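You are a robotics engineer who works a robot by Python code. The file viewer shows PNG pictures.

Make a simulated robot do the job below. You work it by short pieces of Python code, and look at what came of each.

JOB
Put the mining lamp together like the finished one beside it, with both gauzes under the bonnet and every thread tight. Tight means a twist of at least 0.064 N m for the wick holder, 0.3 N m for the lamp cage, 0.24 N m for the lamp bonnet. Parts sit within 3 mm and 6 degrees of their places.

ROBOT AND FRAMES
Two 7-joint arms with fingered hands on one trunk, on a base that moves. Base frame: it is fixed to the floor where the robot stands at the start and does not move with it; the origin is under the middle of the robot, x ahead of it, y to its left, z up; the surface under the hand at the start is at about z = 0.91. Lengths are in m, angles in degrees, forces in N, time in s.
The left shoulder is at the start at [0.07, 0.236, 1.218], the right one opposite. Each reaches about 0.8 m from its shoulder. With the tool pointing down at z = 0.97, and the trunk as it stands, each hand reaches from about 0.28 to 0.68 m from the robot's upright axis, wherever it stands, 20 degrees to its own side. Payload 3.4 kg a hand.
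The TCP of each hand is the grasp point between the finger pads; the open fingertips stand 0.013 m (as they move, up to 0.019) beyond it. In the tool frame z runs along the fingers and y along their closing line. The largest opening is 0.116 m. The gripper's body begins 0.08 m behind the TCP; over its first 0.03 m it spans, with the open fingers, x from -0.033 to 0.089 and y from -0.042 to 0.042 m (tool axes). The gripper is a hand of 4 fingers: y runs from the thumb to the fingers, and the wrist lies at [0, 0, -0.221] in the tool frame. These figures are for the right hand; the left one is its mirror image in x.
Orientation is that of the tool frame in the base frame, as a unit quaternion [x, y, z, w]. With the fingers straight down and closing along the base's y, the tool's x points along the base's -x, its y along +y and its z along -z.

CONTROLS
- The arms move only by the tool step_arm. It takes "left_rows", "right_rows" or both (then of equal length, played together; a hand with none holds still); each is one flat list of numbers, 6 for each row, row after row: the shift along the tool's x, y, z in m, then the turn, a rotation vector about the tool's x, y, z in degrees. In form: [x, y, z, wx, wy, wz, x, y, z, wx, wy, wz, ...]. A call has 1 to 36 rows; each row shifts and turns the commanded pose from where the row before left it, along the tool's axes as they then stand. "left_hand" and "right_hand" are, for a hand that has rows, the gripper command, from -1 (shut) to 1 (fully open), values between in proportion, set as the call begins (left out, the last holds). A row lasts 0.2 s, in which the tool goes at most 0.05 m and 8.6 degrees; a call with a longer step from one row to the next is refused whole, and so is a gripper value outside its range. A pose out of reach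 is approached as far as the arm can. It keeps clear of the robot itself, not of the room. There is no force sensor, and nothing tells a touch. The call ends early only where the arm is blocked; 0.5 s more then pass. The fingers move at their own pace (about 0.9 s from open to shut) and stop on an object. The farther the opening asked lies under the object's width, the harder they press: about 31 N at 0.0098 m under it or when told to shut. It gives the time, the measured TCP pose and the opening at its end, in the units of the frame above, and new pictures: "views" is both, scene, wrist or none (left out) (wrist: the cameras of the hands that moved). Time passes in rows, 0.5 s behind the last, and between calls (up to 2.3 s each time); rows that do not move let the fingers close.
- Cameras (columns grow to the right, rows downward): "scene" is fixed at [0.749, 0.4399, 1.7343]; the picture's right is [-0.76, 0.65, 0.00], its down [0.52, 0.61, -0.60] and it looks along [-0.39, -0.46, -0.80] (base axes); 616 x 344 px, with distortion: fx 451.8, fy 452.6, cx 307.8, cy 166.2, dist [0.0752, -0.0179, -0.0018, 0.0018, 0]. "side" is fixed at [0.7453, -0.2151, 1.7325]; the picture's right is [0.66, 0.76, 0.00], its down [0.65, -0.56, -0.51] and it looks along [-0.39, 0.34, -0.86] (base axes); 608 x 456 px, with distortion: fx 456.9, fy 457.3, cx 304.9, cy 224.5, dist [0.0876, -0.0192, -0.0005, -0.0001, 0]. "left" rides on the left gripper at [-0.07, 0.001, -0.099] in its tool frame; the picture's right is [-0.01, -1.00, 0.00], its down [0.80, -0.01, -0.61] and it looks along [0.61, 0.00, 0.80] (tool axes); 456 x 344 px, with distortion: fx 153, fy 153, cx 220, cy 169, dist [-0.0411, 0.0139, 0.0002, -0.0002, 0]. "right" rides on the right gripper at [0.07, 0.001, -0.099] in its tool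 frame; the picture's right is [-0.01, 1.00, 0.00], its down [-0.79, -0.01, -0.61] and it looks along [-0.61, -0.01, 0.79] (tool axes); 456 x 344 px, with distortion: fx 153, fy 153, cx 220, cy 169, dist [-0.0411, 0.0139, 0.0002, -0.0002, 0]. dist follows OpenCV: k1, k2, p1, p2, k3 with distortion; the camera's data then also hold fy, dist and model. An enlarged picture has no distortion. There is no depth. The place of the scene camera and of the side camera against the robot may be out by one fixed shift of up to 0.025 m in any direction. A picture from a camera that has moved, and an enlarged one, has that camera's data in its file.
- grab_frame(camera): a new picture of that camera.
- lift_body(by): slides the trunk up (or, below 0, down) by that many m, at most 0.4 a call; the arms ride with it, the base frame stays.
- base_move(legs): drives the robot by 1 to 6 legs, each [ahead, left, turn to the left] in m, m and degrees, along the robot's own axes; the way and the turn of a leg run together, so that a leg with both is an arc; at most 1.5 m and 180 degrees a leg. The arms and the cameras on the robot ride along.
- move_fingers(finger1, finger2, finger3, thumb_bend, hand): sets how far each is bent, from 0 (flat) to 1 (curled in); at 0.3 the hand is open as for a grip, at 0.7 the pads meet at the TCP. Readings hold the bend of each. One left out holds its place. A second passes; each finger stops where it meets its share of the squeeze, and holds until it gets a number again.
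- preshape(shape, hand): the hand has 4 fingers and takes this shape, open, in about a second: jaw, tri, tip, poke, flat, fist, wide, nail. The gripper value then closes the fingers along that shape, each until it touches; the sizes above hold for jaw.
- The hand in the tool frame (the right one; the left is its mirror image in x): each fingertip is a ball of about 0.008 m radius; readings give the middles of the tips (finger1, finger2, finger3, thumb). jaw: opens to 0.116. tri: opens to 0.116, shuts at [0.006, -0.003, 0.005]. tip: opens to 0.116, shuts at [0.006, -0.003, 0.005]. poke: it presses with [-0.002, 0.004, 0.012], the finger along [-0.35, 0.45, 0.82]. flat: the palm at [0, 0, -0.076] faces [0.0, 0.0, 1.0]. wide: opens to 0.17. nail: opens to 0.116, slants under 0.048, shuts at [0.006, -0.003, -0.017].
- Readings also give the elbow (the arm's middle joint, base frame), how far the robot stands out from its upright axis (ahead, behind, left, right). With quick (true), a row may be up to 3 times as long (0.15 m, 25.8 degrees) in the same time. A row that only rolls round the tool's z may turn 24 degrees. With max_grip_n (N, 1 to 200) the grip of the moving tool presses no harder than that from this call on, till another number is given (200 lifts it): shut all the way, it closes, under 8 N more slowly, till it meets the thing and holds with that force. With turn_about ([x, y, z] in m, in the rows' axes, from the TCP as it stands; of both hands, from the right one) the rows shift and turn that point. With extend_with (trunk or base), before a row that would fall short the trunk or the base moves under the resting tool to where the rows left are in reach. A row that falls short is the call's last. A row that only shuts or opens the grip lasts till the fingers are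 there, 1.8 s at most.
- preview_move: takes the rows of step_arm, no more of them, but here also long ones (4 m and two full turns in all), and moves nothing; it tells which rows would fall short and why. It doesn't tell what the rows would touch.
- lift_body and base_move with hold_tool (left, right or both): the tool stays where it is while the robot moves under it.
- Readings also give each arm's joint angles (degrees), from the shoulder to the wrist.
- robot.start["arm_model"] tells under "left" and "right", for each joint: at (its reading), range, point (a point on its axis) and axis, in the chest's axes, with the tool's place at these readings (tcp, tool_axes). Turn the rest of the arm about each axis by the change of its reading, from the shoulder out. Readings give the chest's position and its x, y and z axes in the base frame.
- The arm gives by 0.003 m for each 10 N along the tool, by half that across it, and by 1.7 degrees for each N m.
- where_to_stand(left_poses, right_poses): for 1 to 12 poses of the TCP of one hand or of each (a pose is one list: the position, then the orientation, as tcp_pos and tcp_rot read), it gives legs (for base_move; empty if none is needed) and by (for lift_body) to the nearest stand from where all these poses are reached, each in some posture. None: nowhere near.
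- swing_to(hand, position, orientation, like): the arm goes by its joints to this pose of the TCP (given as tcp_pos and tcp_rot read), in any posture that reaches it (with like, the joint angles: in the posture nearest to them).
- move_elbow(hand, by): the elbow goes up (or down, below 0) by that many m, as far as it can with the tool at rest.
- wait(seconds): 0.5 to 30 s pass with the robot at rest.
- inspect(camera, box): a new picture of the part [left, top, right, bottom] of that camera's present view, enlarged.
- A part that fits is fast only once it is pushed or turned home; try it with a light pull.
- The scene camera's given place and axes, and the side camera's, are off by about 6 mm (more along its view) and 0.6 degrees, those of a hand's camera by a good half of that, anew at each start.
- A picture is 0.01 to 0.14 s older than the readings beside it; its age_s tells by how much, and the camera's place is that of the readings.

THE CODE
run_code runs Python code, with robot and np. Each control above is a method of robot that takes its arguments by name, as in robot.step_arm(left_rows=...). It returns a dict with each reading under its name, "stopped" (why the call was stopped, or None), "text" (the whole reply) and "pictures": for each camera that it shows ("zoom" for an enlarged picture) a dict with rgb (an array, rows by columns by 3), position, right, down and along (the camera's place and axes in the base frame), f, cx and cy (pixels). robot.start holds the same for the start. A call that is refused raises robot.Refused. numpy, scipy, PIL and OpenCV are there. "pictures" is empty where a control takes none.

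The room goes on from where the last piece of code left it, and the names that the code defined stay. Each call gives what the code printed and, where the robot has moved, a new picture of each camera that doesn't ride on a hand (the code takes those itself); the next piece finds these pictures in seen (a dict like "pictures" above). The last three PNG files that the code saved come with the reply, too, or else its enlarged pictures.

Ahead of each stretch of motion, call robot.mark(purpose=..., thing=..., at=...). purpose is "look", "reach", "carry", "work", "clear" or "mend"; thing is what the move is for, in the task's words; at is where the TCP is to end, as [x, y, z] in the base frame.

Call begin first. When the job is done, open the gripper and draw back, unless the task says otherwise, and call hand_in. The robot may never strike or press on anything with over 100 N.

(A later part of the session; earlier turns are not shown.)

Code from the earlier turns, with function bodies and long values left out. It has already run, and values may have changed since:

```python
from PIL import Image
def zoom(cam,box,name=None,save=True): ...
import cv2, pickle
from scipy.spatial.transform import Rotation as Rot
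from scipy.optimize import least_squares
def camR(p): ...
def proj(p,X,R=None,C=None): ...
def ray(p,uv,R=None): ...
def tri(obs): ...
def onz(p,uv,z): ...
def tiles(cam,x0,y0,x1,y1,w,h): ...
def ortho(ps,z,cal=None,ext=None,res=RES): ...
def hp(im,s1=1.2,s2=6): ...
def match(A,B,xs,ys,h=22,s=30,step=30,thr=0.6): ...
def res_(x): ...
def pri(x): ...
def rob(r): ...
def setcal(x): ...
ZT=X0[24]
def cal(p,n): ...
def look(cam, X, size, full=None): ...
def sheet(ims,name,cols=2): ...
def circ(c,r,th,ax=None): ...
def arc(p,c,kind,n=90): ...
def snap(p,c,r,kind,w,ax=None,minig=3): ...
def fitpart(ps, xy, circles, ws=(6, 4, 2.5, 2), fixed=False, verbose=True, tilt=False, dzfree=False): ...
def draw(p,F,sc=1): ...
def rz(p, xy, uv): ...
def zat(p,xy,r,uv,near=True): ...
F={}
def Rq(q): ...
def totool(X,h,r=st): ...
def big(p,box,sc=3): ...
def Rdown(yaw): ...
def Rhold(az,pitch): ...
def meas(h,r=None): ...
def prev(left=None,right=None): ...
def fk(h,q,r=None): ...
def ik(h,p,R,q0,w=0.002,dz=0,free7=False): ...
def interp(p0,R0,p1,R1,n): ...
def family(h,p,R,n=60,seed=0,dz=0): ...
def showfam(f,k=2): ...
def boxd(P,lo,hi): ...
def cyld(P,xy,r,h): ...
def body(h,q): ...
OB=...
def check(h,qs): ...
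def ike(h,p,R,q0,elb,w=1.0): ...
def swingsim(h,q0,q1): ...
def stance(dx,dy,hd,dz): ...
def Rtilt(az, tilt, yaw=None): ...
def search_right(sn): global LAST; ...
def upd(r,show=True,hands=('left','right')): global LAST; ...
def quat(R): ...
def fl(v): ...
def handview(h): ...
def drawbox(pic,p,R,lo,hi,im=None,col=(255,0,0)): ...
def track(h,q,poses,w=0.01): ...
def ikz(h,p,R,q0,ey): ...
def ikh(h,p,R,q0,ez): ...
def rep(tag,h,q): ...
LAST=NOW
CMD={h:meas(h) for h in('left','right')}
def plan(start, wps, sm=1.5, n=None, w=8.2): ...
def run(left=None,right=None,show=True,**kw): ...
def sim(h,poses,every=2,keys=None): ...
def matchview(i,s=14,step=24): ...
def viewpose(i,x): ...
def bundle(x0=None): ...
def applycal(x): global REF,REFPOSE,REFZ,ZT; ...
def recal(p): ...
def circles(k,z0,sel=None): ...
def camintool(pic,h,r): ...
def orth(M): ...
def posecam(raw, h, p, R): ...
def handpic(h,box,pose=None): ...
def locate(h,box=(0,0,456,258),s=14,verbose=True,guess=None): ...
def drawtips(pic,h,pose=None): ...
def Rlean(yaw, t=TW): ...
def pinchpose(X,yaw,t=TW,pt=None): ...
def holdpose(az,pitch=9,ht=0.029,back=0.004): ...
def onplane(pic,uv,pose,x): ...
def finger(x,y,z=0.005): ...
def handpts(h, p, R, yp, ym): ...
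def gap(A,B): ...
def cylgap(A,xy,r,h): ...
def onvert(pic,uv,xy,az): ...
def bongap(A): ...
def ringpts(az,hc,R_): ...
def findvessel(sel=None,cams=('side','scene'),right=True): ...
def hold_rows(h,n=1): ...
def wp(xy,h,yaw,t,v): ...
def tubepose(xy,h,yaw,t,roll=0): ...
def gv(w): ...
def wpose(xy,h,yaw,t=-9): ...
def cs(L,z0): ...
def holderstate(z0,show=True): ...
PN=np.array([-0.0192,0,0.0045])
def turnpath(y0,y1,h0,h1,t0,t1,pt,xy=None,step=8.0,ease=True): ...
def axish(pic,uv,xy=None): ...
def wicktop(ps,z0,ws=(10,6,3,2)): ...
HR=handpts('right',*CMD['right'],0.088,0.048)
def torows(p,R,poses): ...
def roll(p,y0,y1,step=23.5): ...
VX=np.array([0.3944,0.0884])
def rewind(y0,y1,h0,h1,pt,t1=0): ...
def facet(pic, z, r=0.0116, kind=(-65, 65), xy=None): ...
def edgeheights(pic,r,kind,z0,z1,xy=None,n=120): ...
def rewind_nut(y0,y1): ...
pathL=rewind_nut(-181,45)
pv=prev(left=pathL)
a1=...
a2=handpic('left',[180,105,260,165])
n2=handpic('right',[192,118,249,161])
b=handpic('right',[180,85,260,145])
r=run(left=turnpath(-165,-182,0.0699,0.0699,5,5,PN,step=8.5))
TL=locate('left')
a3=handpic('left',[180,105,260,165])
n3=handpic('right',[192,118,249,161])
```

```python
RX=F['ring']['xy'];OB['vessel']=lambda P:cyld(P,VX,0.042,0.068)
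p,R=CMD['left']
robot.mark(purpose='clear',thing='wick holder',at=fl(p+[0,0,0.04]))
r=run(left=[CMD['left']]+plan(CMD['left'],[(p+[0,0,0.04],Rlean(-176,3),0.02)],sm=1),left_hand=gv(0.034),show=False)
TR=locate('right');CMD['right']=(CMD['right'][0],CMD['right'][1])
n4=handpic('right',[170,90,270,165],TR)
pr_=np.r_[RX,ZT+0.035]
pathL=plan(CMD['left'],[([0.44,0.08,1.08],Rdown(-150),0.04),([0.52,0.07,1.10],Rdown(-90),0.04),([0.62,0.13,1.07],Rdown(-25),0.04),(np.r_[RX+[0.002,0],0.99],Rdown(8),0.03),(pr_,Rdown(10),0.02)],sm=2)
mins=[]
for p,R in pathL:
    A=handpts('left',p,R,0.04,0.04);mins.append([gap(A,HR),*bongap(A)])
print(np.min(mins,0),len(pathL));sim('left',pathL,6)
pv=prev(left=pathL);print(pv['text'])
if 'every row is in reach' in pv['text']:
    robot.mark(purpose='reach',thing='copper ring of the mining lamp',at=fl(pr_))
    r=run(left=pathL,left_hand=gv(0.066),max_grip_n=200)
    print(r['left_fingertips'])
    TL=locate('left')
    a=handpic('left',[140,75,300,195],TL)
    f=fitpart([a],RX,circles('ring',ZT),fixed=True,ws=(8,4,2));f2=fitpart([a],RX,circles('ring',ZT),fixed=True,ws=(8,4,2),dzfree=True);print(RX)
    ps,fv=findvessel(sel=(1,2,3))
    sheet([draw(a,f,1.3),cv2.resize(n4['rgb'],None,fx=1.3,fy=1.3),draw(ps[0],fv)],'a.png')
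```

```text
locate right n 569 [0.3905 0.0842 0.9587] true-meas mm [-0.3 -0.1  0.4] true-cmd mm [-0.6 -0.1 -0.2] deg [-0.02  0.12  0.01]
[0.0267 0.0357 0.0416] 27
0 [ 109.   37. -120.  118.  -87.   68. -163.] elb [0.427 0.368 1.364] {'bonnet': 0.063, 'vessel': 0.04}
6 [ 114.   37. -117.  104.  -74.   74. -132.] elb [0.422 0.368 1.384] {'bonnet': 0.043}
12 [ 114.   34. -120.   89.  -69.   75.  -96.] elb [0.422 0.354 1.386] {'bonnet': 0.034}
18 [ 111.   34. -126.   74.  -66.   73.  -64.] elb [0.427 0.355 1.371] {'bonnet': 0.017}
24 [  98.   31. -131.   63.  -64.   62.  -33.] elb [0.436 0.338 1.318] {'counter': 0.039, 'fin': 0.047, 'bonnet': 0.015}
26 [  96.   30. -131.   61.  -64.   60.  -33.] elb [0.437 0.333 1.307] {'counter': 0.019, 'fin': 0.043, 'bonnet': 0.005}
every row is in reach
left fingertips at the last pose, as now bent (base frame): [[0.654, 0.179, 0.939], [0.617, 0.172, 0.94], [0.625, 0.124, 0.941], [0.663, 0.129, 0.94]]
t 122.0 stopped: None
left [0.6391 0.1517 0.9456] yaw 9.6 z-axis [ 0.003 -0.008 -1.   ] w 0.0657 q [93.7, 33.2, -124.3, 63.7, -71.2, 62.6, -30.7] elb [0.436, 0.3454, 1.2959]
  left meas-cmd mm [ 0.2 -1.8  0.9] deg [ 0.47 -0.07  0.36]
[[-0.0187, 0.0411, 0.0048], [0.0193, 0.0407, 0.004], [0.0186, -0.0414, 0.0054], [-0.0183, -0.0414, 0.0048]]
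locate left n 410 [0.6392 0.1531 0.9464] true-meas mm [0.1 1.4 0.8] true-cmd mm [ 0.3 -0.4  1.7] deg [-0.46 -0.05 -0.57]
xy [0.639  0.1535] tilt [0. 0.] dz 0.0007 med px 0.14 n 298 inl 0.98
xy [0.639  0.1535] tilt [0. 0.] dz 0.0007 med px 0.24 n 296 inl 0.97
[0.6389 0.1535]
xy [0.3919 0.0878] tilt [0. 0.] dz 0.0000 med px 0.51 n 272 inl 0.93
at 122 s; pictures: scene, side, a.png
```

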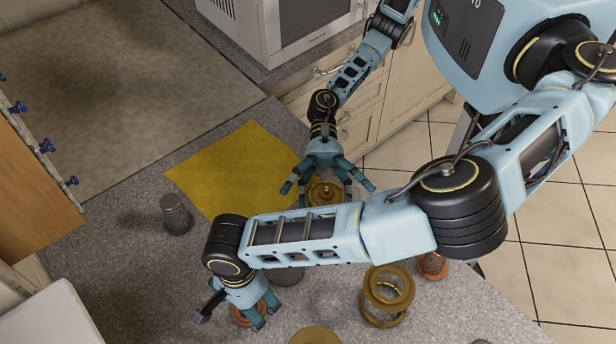

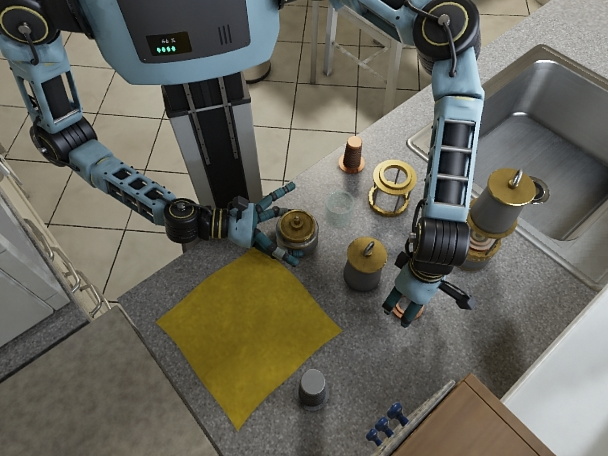

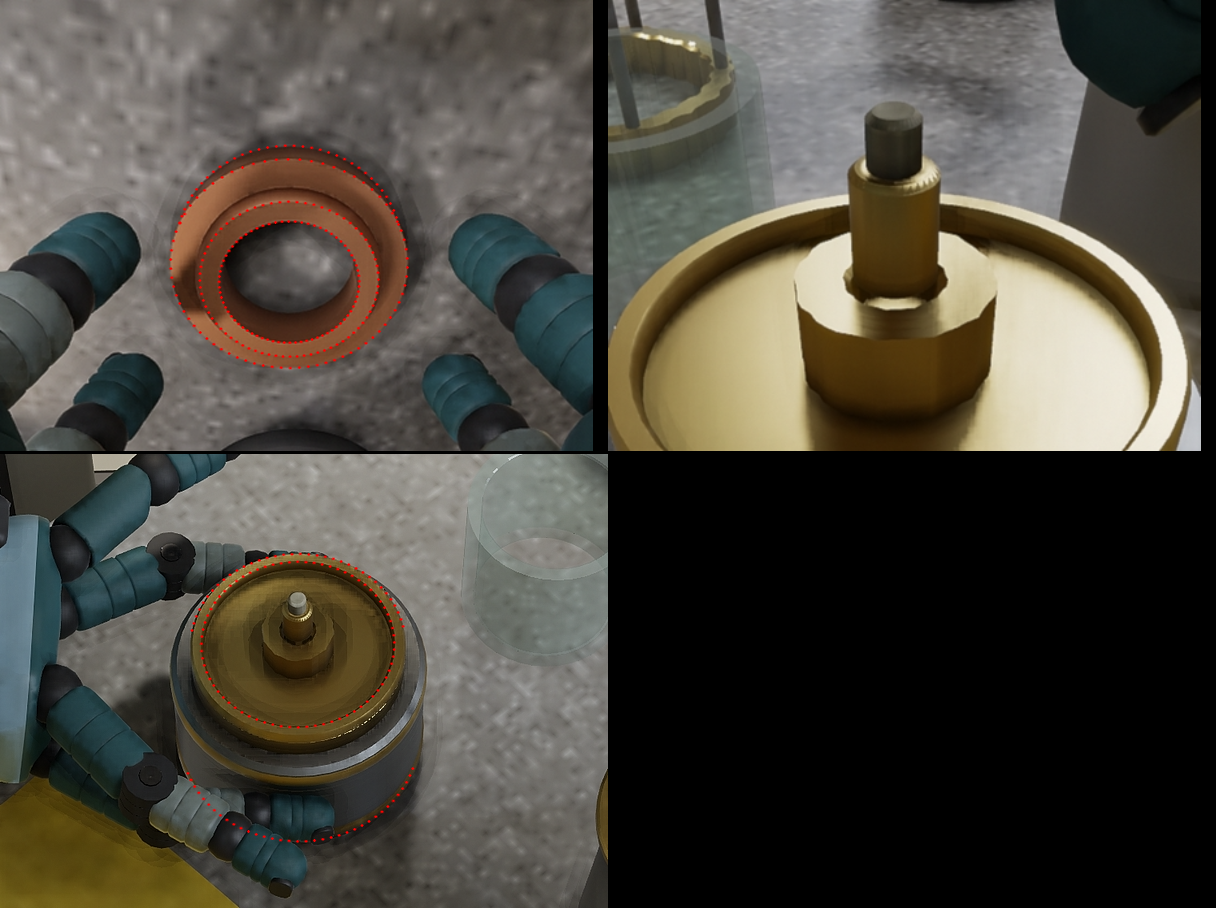

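```python
def fitpart(ps,xy,circles,ws=(6,4,2.5,2),fixed=False,verbose=True,tilt=False,dzfree=False,ax0=None):
    xy=np.array(xy,float);zr=np.array([c[:2] for c in circles],float);ax=np.zeros(2) if ax0 is None else np.array(ax0,float);dz=0
    zr0=zr.copy();zref=zr0[0,0];axs=ax.copy();zfree=np.array([0. if len(c)>3 and c[3] else 1. for c in circles])
    def cen(xy,z,ax): return np.r_[xy,zref]+Rot.from_rotvec([ax[0],ax[1],0]).apply([0,0,z-zref])
    def unpack(x):
        if fixed: q=zr0+[x[4]*dzfree,0]
        else:
            q=x[5:].reshape(-1,2).copy();q[:,0]=zr0[:,0]+(q[:,0]-zr0[:,0])*zfree
        return x[:2],(x[2:4] if tilt else axs),q
    for w in ws:
        E=[(p,i)+snap(p,cen(xy,zr[i,0],ax),zr[i,1],c[2],w,ax) for p in ps for i,c in enumerate(circles)]
        def f(x,prior=True):
            xy_,ax_,q=unpack(x);r=[np.zeros(0)]
            for p,i,th,e,n in E:
                if len(th): r.append(((proj(p,circ(cen(xy_,q[i,0],ax_),q[i,1],th,ax_))-e)*n).sum(1))
            if prior:
                r.append(x[2:4]-axs);r.append([x[4]*10])
                if not fixed: r.append((x[5::2]-zr0[:,0])*100)
            return np.concatenate(r)
        x0=np.r_[xy,ax,dz] if fixed else np.r_[xy,ax,0,zr.ravel()]
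        s=least_squares(f,x0,loss='cauchy',f_scale=0.6,x_scale=1e-3)
        xy,ax,zr=unpack(s.x);dz=s.x[4]*dzfree
    rr=f(s.x,False)
    if verbose:
        print('xy',xy,'tilt',np.degrees(ax).round(2),'dz %.4f'%dz,'med px %.2f'%np.median(abs(rr)),'n',len(rr),'inl %.2f'%np.mean(abs(rr)<1))
        if not fixed:
            for (z,r),c in zip(zr,circles): print('   z %.4f (h %.1f) dia %.1f'%(z,(z-ZT)*1e3,r*2e3),c[2])
    return dict(xy=xy,zr=zr,ax=ax,dz=dz,cs=[(cen(xy,z,ax),r,c[2]) for (z,r),c in zip(zr,circles)])
VX=fv['xy'].copy();CMD['right']=(TR[0],CMD['right'][1]);CMD['left']=TL
tgt=np.r_[RX,ZT+0.0138]
robot.mark(purpose='reach',thing='copper ring of the mining lamp',at=fl(tgt))
r=run(left=plan(CMD['left'],[(tgt,Rdown(10),0.008)],sm=1))
TL=locate('left');print('tip centre h',[round((TL[0]+TL[1]@np.array([x,y,0.005]))[2]-ZT,4) for x in(-.019,.019) for y in(-.04,.04)],r['left_fingertips'])
a0=handpic('left',[150,95,290,200],TL)
f=fitpart([a0],RX,circles('ring',ZT),fixed=True,ws=(8,4,2),dzfree=True);print('ring in tool',TL[1].T@(np.r_[f['xy'],ZT+0.009]-TL[0]))
sheet([draw(dict(a0,rgb=drawtips(a0,'left',TL)),f,1.5)],'a.png',1)
```

```text
t 123.1 stopped: None
left [0.6387 0.1527 0.9225] yaw 10.0 z-axis [-0.     0.002 -1.   ] w 0.0658 q [90.3, 31.1, -124.1, 59.8, -71.2, 61.3, -31.4] elb [0.44, 0.3355, 1.2833]
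  left meas-cmd mm [-0.2 -0.8 -1. ] deg [-0.11 -0.01  0.02]
locate left n 288 [0.639  0.1528 0.9235] true-meas mm [0.3 0.1 1. ] true-cmd mm [ 0.1 -0.7 -0. ] deg [-0.17  0.35 -0.  ]
tip centre h [np.float64(0.0087), np.float64(0.0086), np.float64(0.009), np.float64(0.0088)] [[-0.0187, 0.0411, 0.0048], [0.0193, 0.0407, 0.004], [0.0186, -0.0414, 0.0054], [-0.0183, -0.0414, 0.0048]]
xy [0.639  0.1534] tilt [0. 0.] dz 0.0006 med px 0.24 n 301 inl 0.97
ring in tool [-0.0002  0.0006  0.0048]
at 123 s; pictures: scene, side, a.png
```

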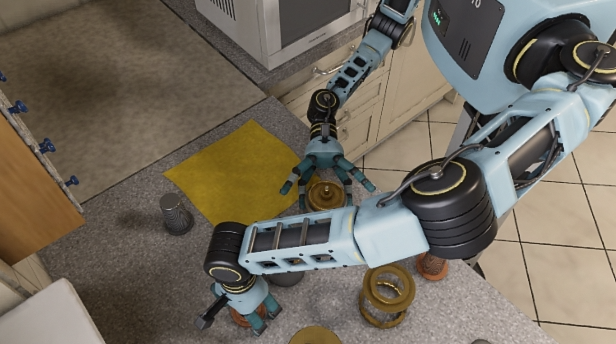

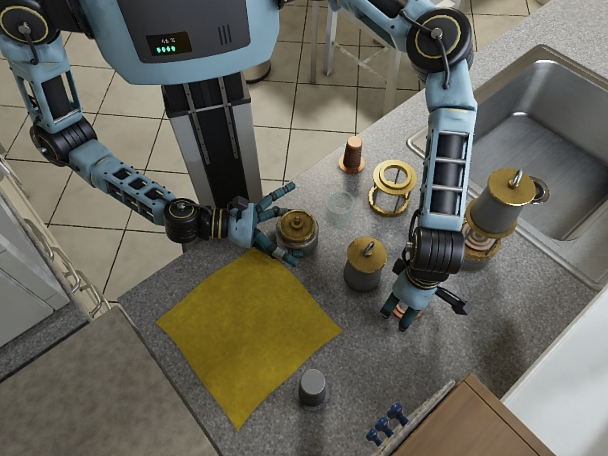

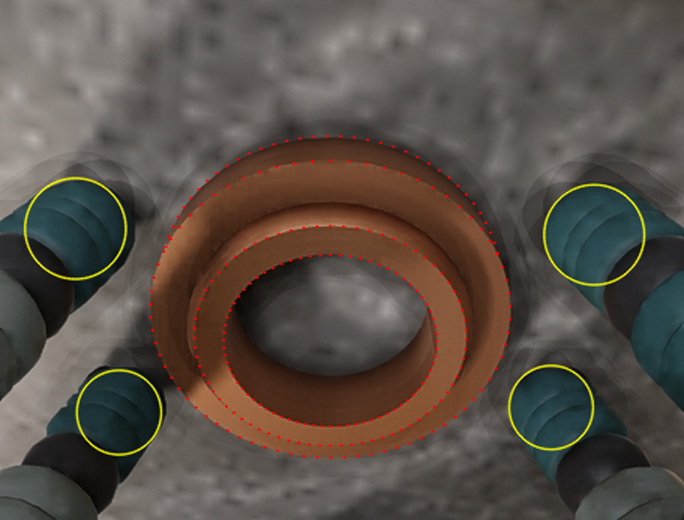

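```python
r=run(left=hold_rows('left'),left_hand=gv(0.047),show=False)
print(r['left_fingertips'],r['left_gripper_width'])
T0=locate('left');a0=handpic('left',[150,95,290,200],T0)
def intool(f,pose,k=-1):
    return pose[1].T@(f['cs'][k][0]-pose[0])
f=fitpart([a0],RX,circles('ring',ZT),fixed=True,ws=(8,4,2),dzfree=True,tilt=True);print('ring base in tool',intool(f,T0))
p,R=CMD['left']
robot.mark(purpose='carry',thing='copper ring of the mining lamp',at=fl(p+[0,0,0.008]))
r=run(left=[(p+[0,0,0.003],R),(p+[0,0,0.008],R)],show=False)
print(r['left_fingertips'],r['left_gripper_width'],r['time'])
TL=locate('left');a=handpic('left',[150,95,290,200],TL)
f=fitpart([a],RX,circles('ring',ZT+0.007),fixed=True,ws=(14,8,4,2),dzfree=True,tilt=True);print('ring base in tool',intool(f,TL))
sheet([cv2.resize(a0['rgb'],None,fx=1.5,fy=1.5),draw(a,f,1.5)],'a.png')
```

```text
[[-0.0189, 0.0343, 0.005], [0.0196, 0.0327, 0.0046], [0.0188, -0.0337, 0.0054], [-0.0196, -0.0343, 0.0044]] 0.0518
locate left n 290 [0.6395 0.1528 0.9236] true-meas mm [0.3 0.3 0.8] true-cmd mm [ 0.6 -0.8  0.1] deg [ 0.02 -0.03 -0.05]
xy [0.6394 0.1526] tilt [0.03 0.07] dz 0.0006 med px 0.24 n 304 inl 0.98
ring base in tool [ 0.0001 -0.0002  0.0133]
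[[-0.0192, 0.0322, 0.0047], [0.0195, 0.0316, 0.0051], [0.0193, -0.032, 0.0047], [-0.0186, -0.0322, 0.0045]] 0.0483 125.0
locate left n 319 [0.6389 0.1528 0.9295] true-meas mm [-1.1  1.2  0.2] true-cmd mm [-0.  -0.8 -2.1] deg [ 0.24  0.17 -0.09]
xy [0.6392 0.1519] tilt [ 0.2  -0.34] dz -0.0009 med px 0.24 n 290 inl 0.97
ring base in tool [-0.0003 -0.0009  0.0136]
at 125 s; pictures: scene, side, a.png
```

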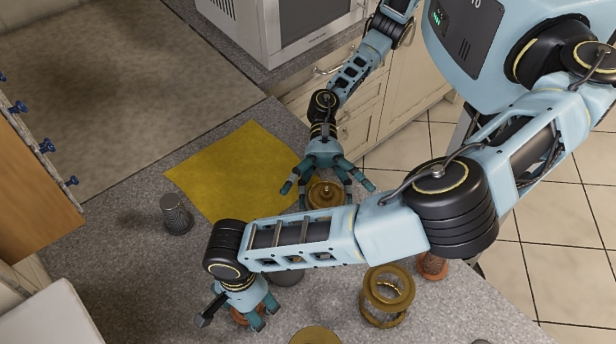

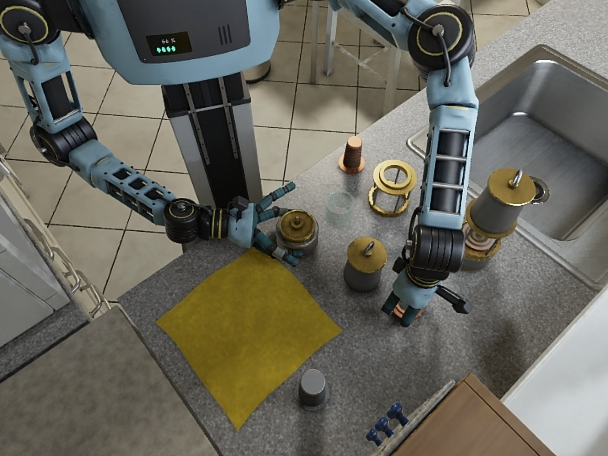

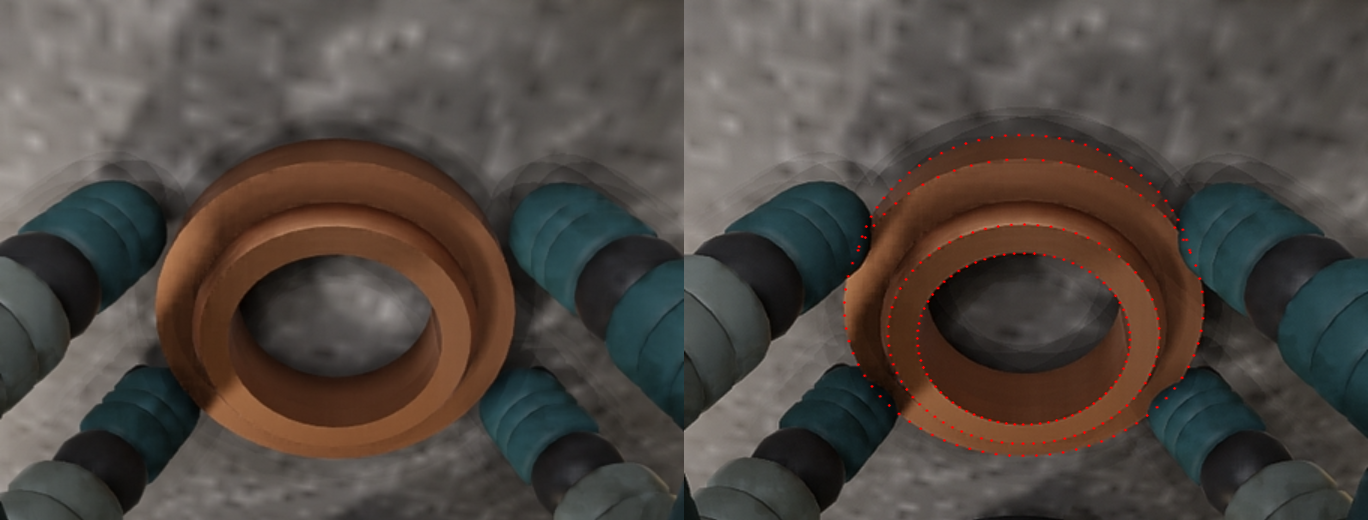

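```python
a=robot.grab_frame(camera='side')['pictures']['side'];b=robot.grab_frame(camera='scene')['pictures']['scene']
Image.fromarray(cv2.resize(a['rgb'],None,fx=2,fy=2,interpolation=cv2.INTER_CUBIC)).save('a.png')
Image.fromarray(cv2.resize(b['rgb'],None,fx=2,fy=2,interpolation=cv2.INTER_CUBIC)).save('b.png')
c=robot.grab_frame(camera='left')['pictures']['left'];d=robot.grab_frame(camera='right')['pictures']['right']
sheet([cv2.resize(x['rgb'],None,fx=1.5,fy=1.5,interpolation=cv2.INTER_CUBIC) for x in (c,d)],'c.png')
```

```text
at 125 s; pictures: a.png, b.png, c.png
```

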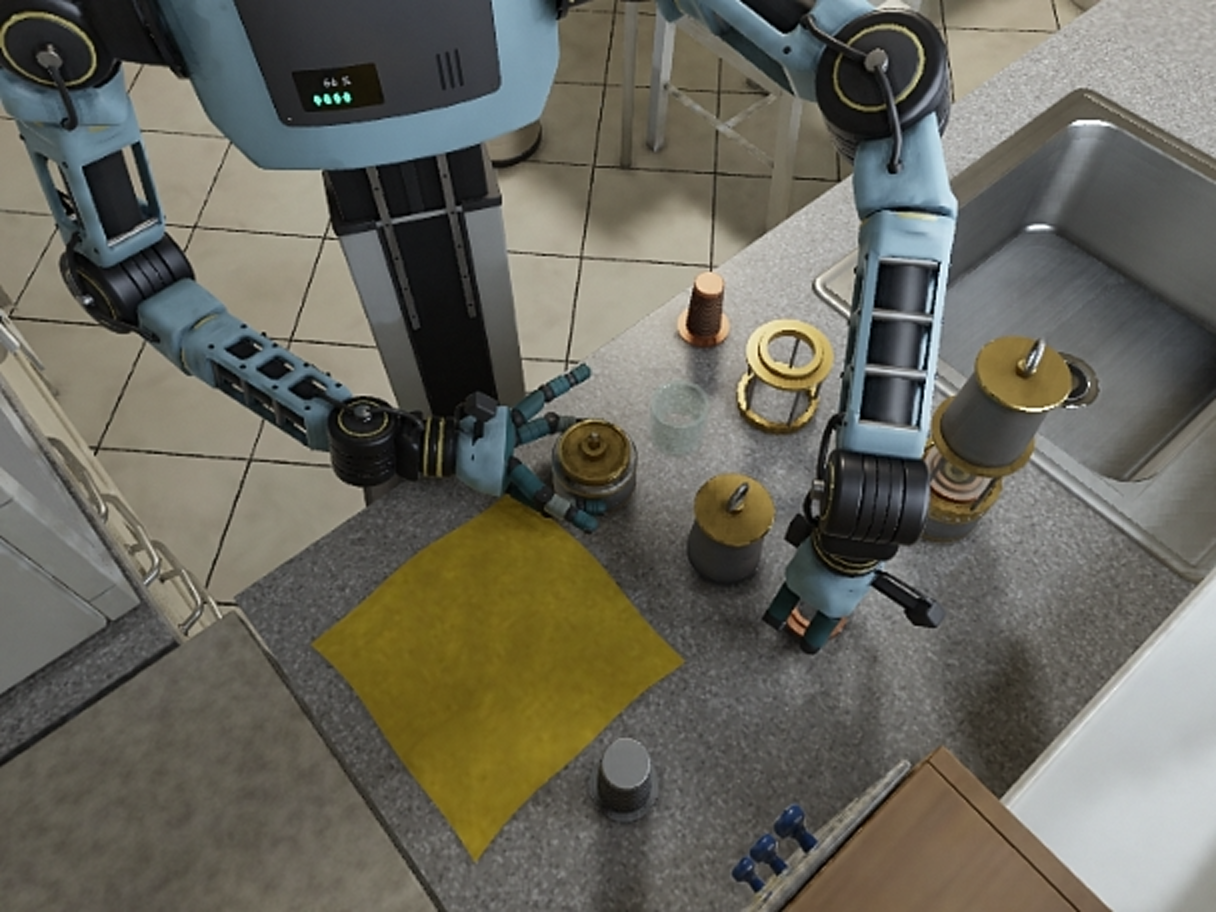

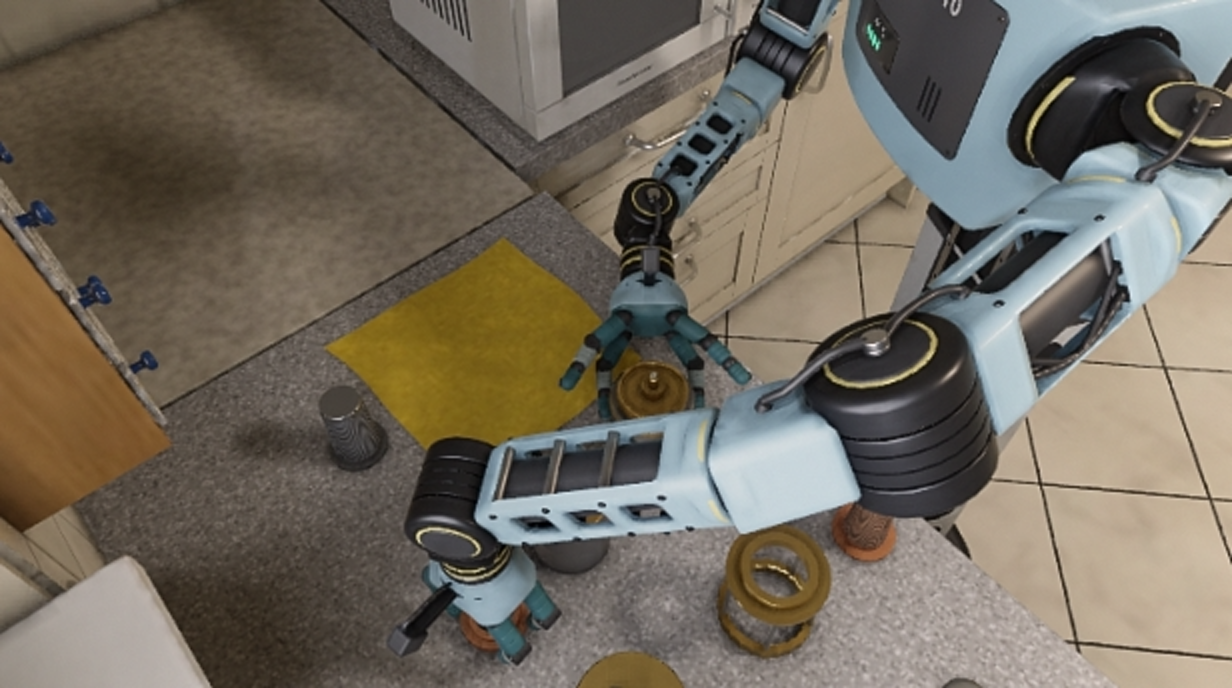

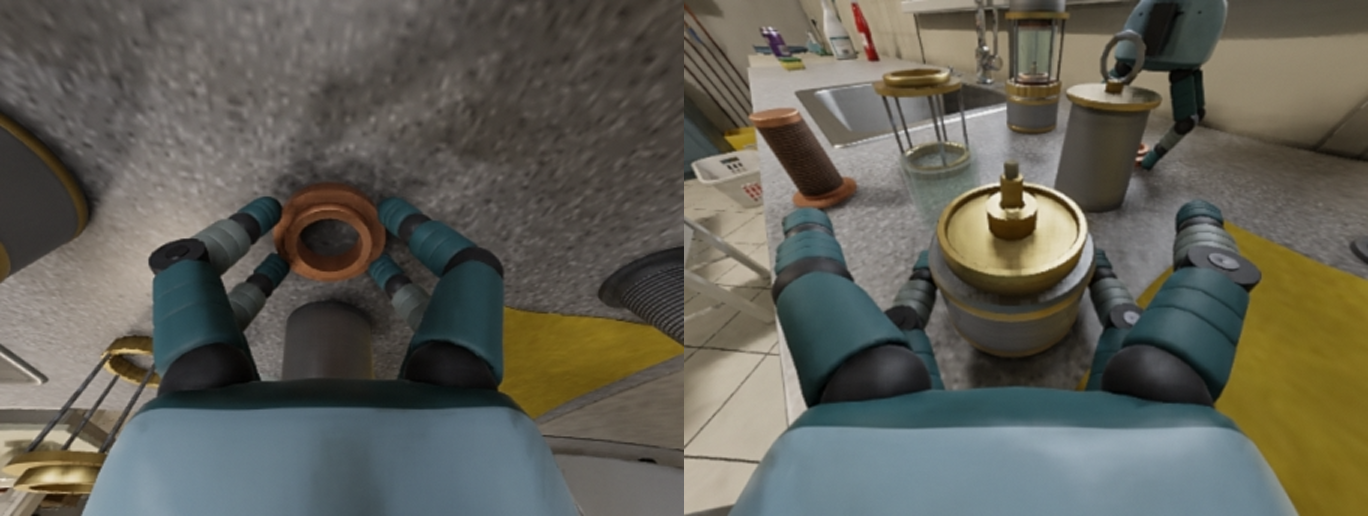

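```python
zt=lambda h:ZT+h+0.0136
wps=[((0.638,0.145,zt(0.04)),Rdown(10),0.014),((0.62,0.09,zt(0.095)),Rdown(18),0.025),((0.55,0.06,zt(0.112)),Rdown(30),0.03),((0.44,0.078,zt(0.112)),Rdown(46),0.03),((VX[0],VX[1],zt(0.102)),Rdown(50),0.02)]
P=plan(CMD['left'],wps,sm=2.5)
print(len(P))
import inspect
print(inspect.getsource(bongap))
for p,R in P:
    A=handpts('left',p,R,0.032,0.032)
    ringp=(np.array([p+R@np.array([0.031*np.cos(t),0.031*np.sin(t),0.0136]) for t in np.linspace(0,6.28,16)]),np.zeros(16))
    B=(np.r_[A[0],ringp[0]],np.r_[A[1],ringp[1]])
    print(p.round(3),'bon %.3f'%bongap(B),'fin %.3f'%cylgap(B,(0.640,0.333),0.045,0.29),'steel %.3f'%cylgap(B,F['steel']['xy'],0.03,0.085),'HR %.3f'%gap(B,HR),'glass %.3f'%cylgap(B,F['glass']['xy'],0.03,0.057),'ves %.3f'%cylgap(B,VX,0.042,0.064))
print(prev(left=P)['text'])
qs=sim('left',P,4)
```

```text
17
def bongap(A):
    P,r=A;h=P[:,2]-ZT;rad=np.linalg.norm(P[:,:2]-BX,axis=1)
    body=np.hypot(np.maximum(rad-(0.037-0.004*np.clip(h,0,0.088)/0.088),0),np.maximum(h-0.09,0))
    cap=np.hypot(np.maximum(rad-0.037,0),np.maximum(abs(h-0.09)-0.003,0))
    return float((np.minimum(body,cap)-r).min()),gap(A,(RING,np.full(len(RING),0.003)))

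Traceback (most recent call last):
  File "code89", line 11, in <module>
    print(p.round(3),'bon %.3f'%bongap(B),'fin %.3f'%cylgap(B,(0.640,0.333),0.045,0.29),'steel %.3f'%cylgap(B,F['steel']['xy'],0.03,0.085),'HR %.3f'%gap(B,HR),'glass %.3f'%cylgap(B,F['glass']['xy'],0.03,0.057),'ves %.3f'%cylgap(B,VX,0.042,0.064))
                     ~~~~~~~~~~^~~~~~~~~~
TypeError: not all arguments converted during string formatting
at 125 s; pictures: none, as the robot has not moved
```

```python
def clear(P,yp=0.032,ym=None,held=None,skip=(),every=1):
    ym=yp if ym is None else ym
    for i,(p,R) in enumerate(P):
        if i%every and i!=len(P)-1: continue
        y1=yp[i] if np.ndim(yp) else yp; y2=ym[i] if np.ndim(ym) else ym
        B=handpts('left',p,R,y1,y2)
        if held is not None:
            B=(np.r_[B[0],p+held@R.T],np.r_[B[1],np.zeros(len(held))])
        d={'fin':cylgap(B,(0.640,0.333),0.045,0.29),'HR':gap(B,HR),'ves':cylgap(B,VX,0.042,STACK[0])}
        if 'bonnet' in ONTABLE: d['bon']=min(bongap(B))
        for k,(r,h) in {'steel':(0.03,0.085),'glass':(0.03,0.057),'cu':(0.03,0.078),'cage':(0.044,0.096)}.items():
            if k in ONTABLE: d[k]=cylgap(B,F[k]['xy'],r,h)
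        d['top']=float((B[0][:,2]-B[1]).min()-ZT)
        print(i,p.round(3),{k:round(v*1e3) for k,v in d.items() if v<0.06 and k not in skip})
ONTABLE={'bonnet','steel','glass','cu','cage'};STACK=[0.064]
def rim(r,z,n=16,c=(0,0)): return np.array([[c[0]+r*np.cos(t),c[1]+r*np.sin(t),z] for t in np.linspace(0,6.283,n,endpoint=False)])
clear(P,held=rim(0.031,0.0136))
print(prev(left=P)['text'])
qs=sim('left',P,4)
```

```text
0 [0.639 0.153 0.934] {'bon': 30, 'top': 11}
1 [0.639 0.151 0.942] {'bon': 36, 'top': 19}
2 [0.638 0.146 0.955] {'bon': 35, 'top': 32}
3 [0.635 0.136 0.97 ] {'bon': 33, 'top': 47}
4 [0.63  0.121 0.987] {'bon': 23}
5 [0.624 0.104 1.004] {'bon': 14}
6 [0.611 0.089 1.017] {'bon': 8}
7 [0.589 0.077 1.026] {'bon': 11}
8 [0.562 0.067 1.032] {'bon': 16}
9 [0.534 0.064 1.035] {'HR': 56, 'bon': 11}
10 [0.505 0.067 1.035] {'HR': 42, 'ves': 60, 'bon': 20}
11 [0.476 0.072 1.035] {'HR': 37, 'ves': 49, 'bon': 27}
12 [0.449 0.077 1.034] {'HR': 36, 'ves': 47, 'bon': 42}
13 [0.426 0.081 1.032] {'HR': 32, 'ves': 45, 'bon': 57}
14 [0.407 0.085 1.029] {'HR': 28, 'ves': 41}
15 [0.396 0.087 1.026] {'HR': 28, 'ves': 39}
16 [0.392 0.088 1.025] {'HR': 27, 'ves': 38}
every row is in reach
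left fingertips at the last pose, as now bent (base frame): [[0.38, 0.12, 1.019], [0.357, 0.09, 1.018], [0.405, 0.049, 1.018], [0.429, 0.079, 1.019]]
0 [  91.   32. -124.   61.  -71.   62.  -31.] elb [0.438 0.34  1.289] {'counter': 0.009, 'fin': 0.038, 'bonnet': 0.005}
4 [  98.   30. -123.   64.  -70.   67.  -24.] elb [0.438 0.332 1.316] {'counter': 0.061, 'bonnet': 0.026}
8 [ 107.   28. -124.   80.  -70.   68.    6.] elb [0.432 0.323 1.355] {'bonnet': -0.011}
12 [ 116.   32. -128.  109.  -75.   62.   45.] elb [0.422 0.349 1.39 ] {'bonnet': 0.048, 'vessel': 0.041}
16 [ 118.   32. -129.  121.  -79.   59.   62.] elb [0.419 0.351 1.399] {'bonnet': 0.063, 'vessel': 0.039}
at 125 s; pictures: scene, side
```

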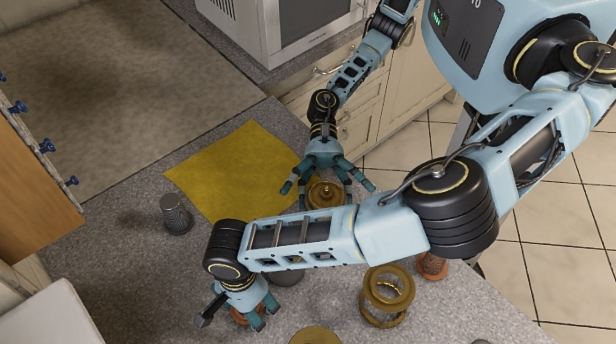

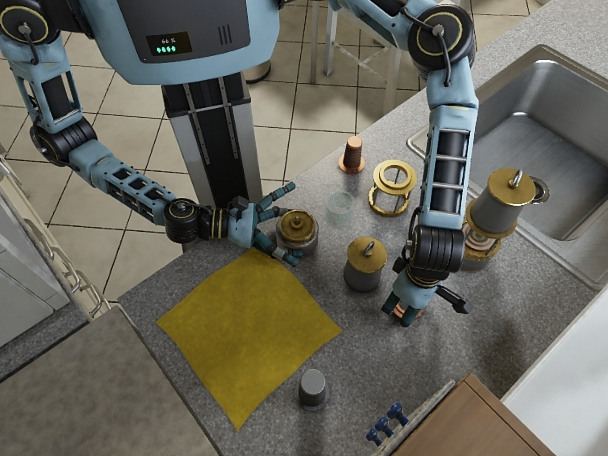

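```python
wps=[((0.639,0.146,zt(0.04)),Rdown(10),0.014),((0.628,0.08,zt(0.10)),Rdown(18),0.027),((0.55,0.046,zt(0.12)),Rdown(30),0.033),((0.44,0.07,zt(0.115)),Rdown(46),0.033),((VX[0],VX[1],zt(0.102)),Rdown(50),0.02)]
P=plan(CMD['left'],wps,sm=2.5)
clear(P,held=rim(0.031,0.0136),every=1)
t=prev(left=P)['text'];print(t)
assert t.startswith('every row')
robot.mark(purpose='carry',thing='copper ring',at=[float(v) for v in P[-1][0]])
r=run(left=P)
TL=locate('left')
a=handpic('left',[140,90,320,226],TL);b=zoom('right',[120,0,336,163])
sheet([a['rgb'],b['rgb']],'a.png')
```

```text
0 [0.639 0.153 0.934] {'bon': 30, 'top': 11}
1 [0.639 0.151 0.942] {'bon': 36, 'top': 19}
2 [0.639 0.147 0.955] {'bon': 36, 'top': 32}
3 [0.637 0.136 0.971] {'bon': 35, 'top': 48}
4 [0.634 0.119 0.988] {'bon': 26}
5 [0.631 0.099 1.006] {'bon': 21}
6 [0.619 0.082 1.021] {'bon': 19}
7 [0.597 0.067 1.031] {'bon': 21}
8 [0.568 0.056 1.038] {'bon': 26}
9 [0.538 0.052 1.041] {'bon': 24}
10 [0.507 0.055 1.041] {'HR': 46, 'bon': 30}
11 [0.475 0.062 1.04 ] {'HR': 40, 'ves': 54, 'bon': 36}
12 [0.447 0.069 1.038] {'HR': 36, 'ves': 50, 'bon': 49}
13 [0.424 0.076 1.034] {'HR': 32, 'ves': 46}
14 [0.406 0.082 1.029] {'HR': 28, 'ves': 42}
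15 [0.396 0.086 1.026] {'HR': 28, 'ves': 39}
16 [0.392 0.088 1.025] {'HR': 27, 'ves': 38}
every row is in reach
left fingertips at the last pose, as now bent (base frame): [[0.38, 0.119, 1.018], [0.357, 0.09, 1.018], [0.405, 0.049, 1.018], [0.429, 0.078, 1.019]]
t 129.0 stopped: None
left [0.3918 0.0837 1.0229] yaw 50.2 z-axis [ 0.003  0.004 -1.   ] w 0.0482 q [117.6, 31.2, -128.5, 120.1, -79.5, 59.2, 63.0] elb [0.4201, 0.3466, 1.398]
  left meas-cmd mm [-0.1 -4.1 -2.4] deg [-0.01 -0.26 -0.16]
locate left n 320 [0.3925 0.0847 1.0232] true-meas mm [0.7 1.  0.3] true-cmd mm [ 0.5 -3.1 -2.2] deg [ 0.07 -0.25  0.16]
at 129 s; pictures: scene, side, a.png
```

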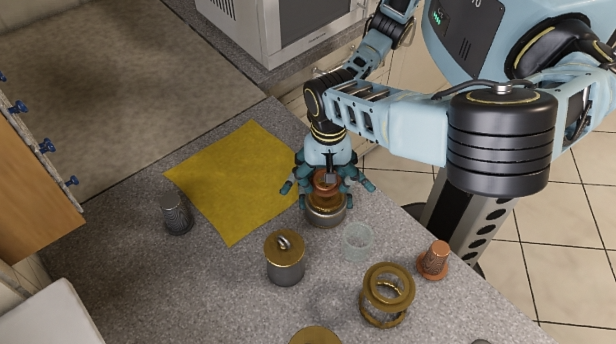

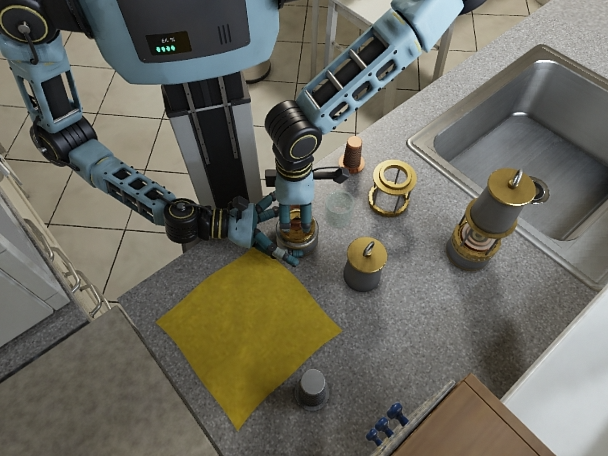

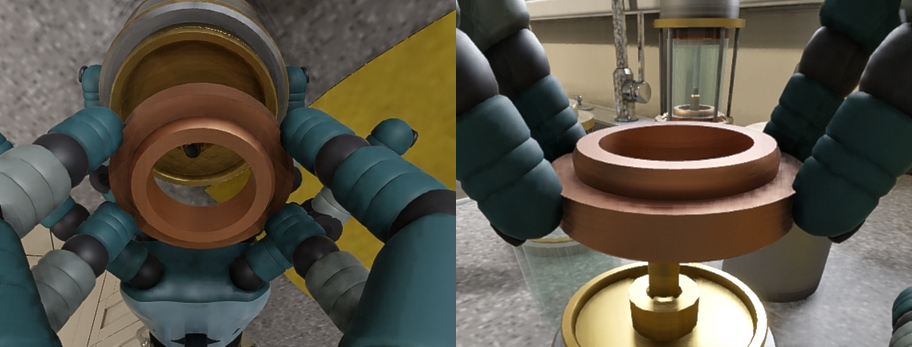

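```python
a=handpic('left',[160,85,304,194],TL);a2=handpic('left',[160,115,304,224],TL)
rc=TL[0]+TL[1]@np.array([-0.0003,-0.0009,0.0136])
fr=fitpart([a2],rc[:2],circles('ring',rc[2],(0,1,2)),fixed=True,dzfree=True,tilt=True,ws=(8,5,3,2))
print('ring in tool',intool(fr,TL,2), 'bottom h',(rc[2]+fr['dz']-ZT)*1e3)
VC=cs([(63.7,71.8,'far'),(63.7,64.5,'far')],ZT)
fv=fitpart([a],VX,VC,fixed=True,ws=(8,5,3,2))
fv2=fitpart([a],VX,VC,fixed=True,dzfree=True,ws=(8,5,3,2))
TR=locate('right')
b=handpic('right',[140,30,308,157],TR)
gr=fitpart([b],rc[:2],cs([(14.6,35.6,'all'),(14.6,45.3,'all'),(9.7,61.5,(-60,60)),(0,61.5,(-60,60))],rc[2]),fixed=True,dzfree=True,tilt=True,ws=(8,5,3,2))
print('bottom h',(rc[2]+gr['dz']-ZT)*1e3)
b2=handpic('right',[140,90,308,217],TR)
gv_=fitpart([b2],VX,cs([(63.7,71.8,'all'),(63.7,64.5,'all')],ZT),fixed=True,dzfree=True,ws=(8,5,3,2))
sheet([draw(a2,fr),draw(a,fv),draw(b,gr),draw(b2,gv_)],'a.png')
```

```text
xy [0.3935 0.0844] tilt [-0.15 -0.18] dz 0.0003 med px 0.23 n 250 inl 0.98
ring in tool [-0.0005 -0.001   0.0036] bottom h 100.12690198210117
xy [0.3927 0.0877] tilt [0. 0.] dz 0.0000 med px 0.25 n 52 inl 0.94
xy [0.3967 0.0926] tilt [0. 0.] dz 0.0089 med px 0.39 n 51 inl 0.84
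locate right n 464 [0.3906 0.0842 0.9587] true-meas mm [-0.8  0.7 -1. ] true-cmd mm [ 0.1  0.1 -0. ] deg [-0.03  0.12  0.02]
xy [0.3931 0.084 ] tilt [-0.23 -0.16] dz -0.0001 med px 0.28 n 222 inl 0.94
bottom h 99.77235828805408
xy [0.3931 0.089 ] tilt [0. 0.] dz -0.0011 med px 0.48 n 150 inl 0.85
at 129 s; pictures: a.png
```

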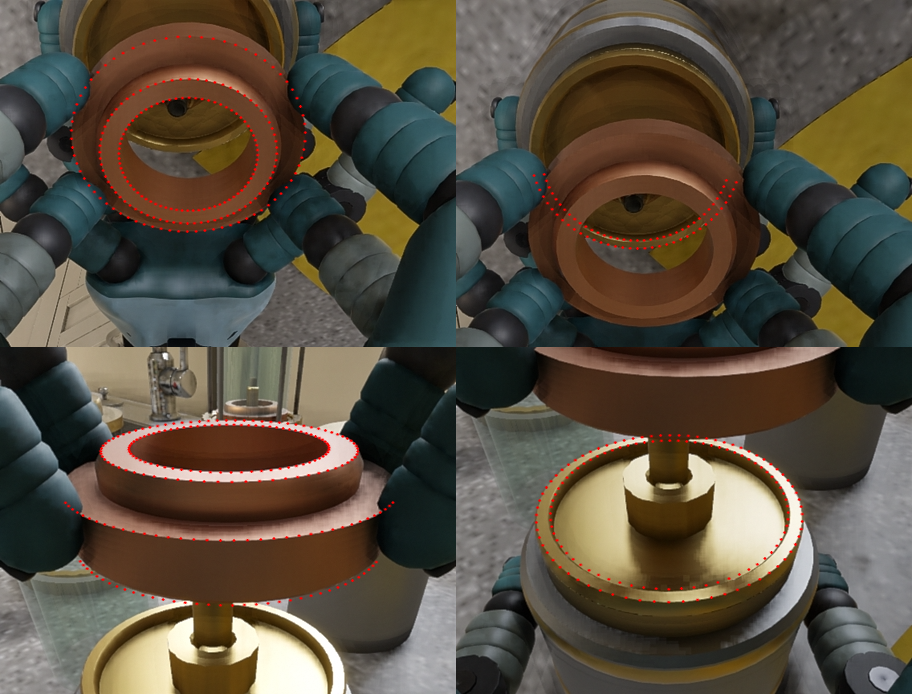

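```python
VC=cs([(63.7,71.8,(-85,85)),(63.7,64.5,(-85,85)),(63.7,64.5,(150,210))],ZT)
fv=fitpart([a],VX,VC,fixed=True,ws=(8,5,3,2))
fv2=fitpart([a],VX,VC,fixed=True,dzfree=True,ws=(8,5,3,2))
g1=fitpart([b2],VX,cs([(63.7,71.8,(-150,150)),(63.7,64.5,(-150,150))],ZT),fixed=True,ws=(8,5,3,2))
g2=fitpart([a,b2],VX,cs([(63.7,71.8,(-85,85)),(63.7,64.5,(-85,85))],ZT),fixed=True,dzfree=True,ws=(8,5,3,2))
g3=fitpart([a,b2],VX,cs([(63.7,71.8,(-85,85)),(63.7,64.5,(-85,85))],ZT),fixed=False,ws=(8,5,3,2))
ps,f=findvessel(sel=(1,2,3))
sheet([draw(a,fv),draw(b2,g1),draw(ps[0],f),draw(ps[1],f)],'a.png')
```

```text
xy [0.392  0.0875] tilt [0. 0.] dz 0.0000 med px 0.99 n 115 inl 0.50
xy [0.3917 0.0867] tilt [0. 0.] dz -0.0021 med px 0.30 n 118 inl 0.81
xy [0.392  0.0877] tilt [0. 0.] dz 0.0000 med px 0.39 n 63 inl 0.70
xy [0.392  0.0877] tilt [0. 0.] dz 0.0011 med px 0.55 n 131 inl 0.78
xy [0.3919 0.0875] tilt [0. 0.] dz 0.0000 med px 0.22 n 163 inl 0.91
   z 0.9736 (h 63.9) dia 70.1 (-85, 85)
   z 0.9736 (h 63.8) dia 64.3 (-85, 85)
xy [0.3919 0.0878] tilt [0. 0.] dz 0.0000 med px 0.55 n 217 inl 0.76
at 129 s; pictures: a.png
```

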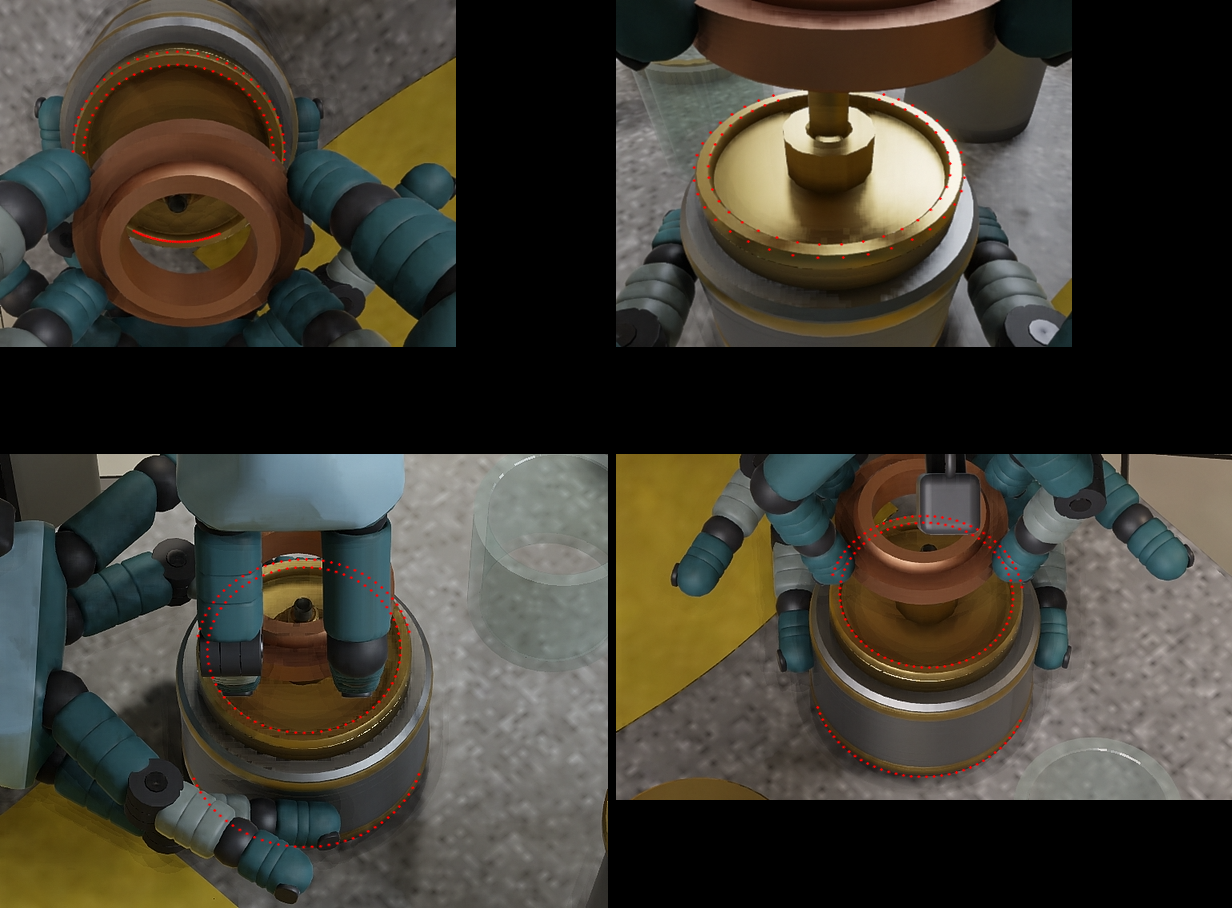

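```python
VX=np.array([0.3919,0.0877])
CMD['left']=TL
off=TL[1].T@(np.array([0.3933,0.0842,ZT+0.100])-TL[0]);print(off)
def tcp_for(h,R,off,xy=None): return np.r_[VX if xy is None else xy,ZT+h]-R@off
R=Rdown(50)
P=plan(CMD['left'],[(tcp_for(0.092,R,off),R,0.006),(tcp_for(0.0665,R,off),R,0.008)],sm=1.5)
clear(P,held=None,every=2)
robot.mark(purpose='carry',thing='copper ring',at=[float(v) for v in P[-1][0]])
r=run(left=P)
TL=locate('left')
a2=handpic('left',[160,115,304,224],TL)
rc=TL[0]+TL[1]@off
fr=fitpart([a2],rc[:2],circles('ring',rc[2],(0,1,2)),fixed=True,dzfree=True,tilt=True,ws=(5,3,2))
print('bottom h',(rc[2]+fr['dz']-ZT)*1e3)
b2=handpic('right',[140,90,308,217],TR)
gr=fitpart([b2],rc[:2],cs([(14.6,35.6,'all'),(14.6,45.3,'all'),(9.7,61.5,(-50,50)),(0,61.5,(-50,50))],rc[2]),fixed=True,dzfree=True,tilt=True,ws=(8,5,3,2))
print('bottom h',(rc[2]+gr['dz']-ZT)*1e3)
sheet([draw(a2,fr),draw(b2,gr),a2['rgb'],b2['rgb']],'a.png')
```

```text
[-0.0001 -0.0009  0.0134]
0 [0.392 0.085 1.022] {'HR': 24, 'ves': 35}
2 [0.391 0.088 1.012] {'HR': 16, 'ves': 25, 'glass': 52}
4 [0.391 0.088 0.998] {'HR': 9, 'ves': 11, 'glass': 43}
6 [0.391 0.088 0.99 ] {'HR': 6, 'ves': 3, 'glass': 39}
t 131.0 stopped: None
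left [0.3914 0.0875 0.9902] yaw 50.2 z-axis [-0.005 -0.003 -1.   ] w 0.0479 q [110.5, 32.2, -128.4, 119.1, -86.7, 58.2, 65.1] elb [0.4287, 0.3466, 1.3678]
  left meas-cmd mm [ 0.3 -0.7  0.5] deg [-0.15  0.31 -0.16]
locate left n 210 [0.3914 0.089  0.9894] true-meas mm [ 0.   1.5 -0.8] true-cmd mm [ 0.3  0.8 -0.2] deg [-0.24  0.22  0.18]
xy [0.3926 0.0887] tilt [-0.55  0.35] dz -0.0002 med px 0.21 n 248 inl 0.98
bottom h 66.06856157121676
xy [0.3922 0.0883] tilt [-0.48  0.38] dz -0.0005 med px 0.22 n 242 inl 0.85
bottom h 65.7111253775744
at 131 s; pictures: scene, side, a.png
```

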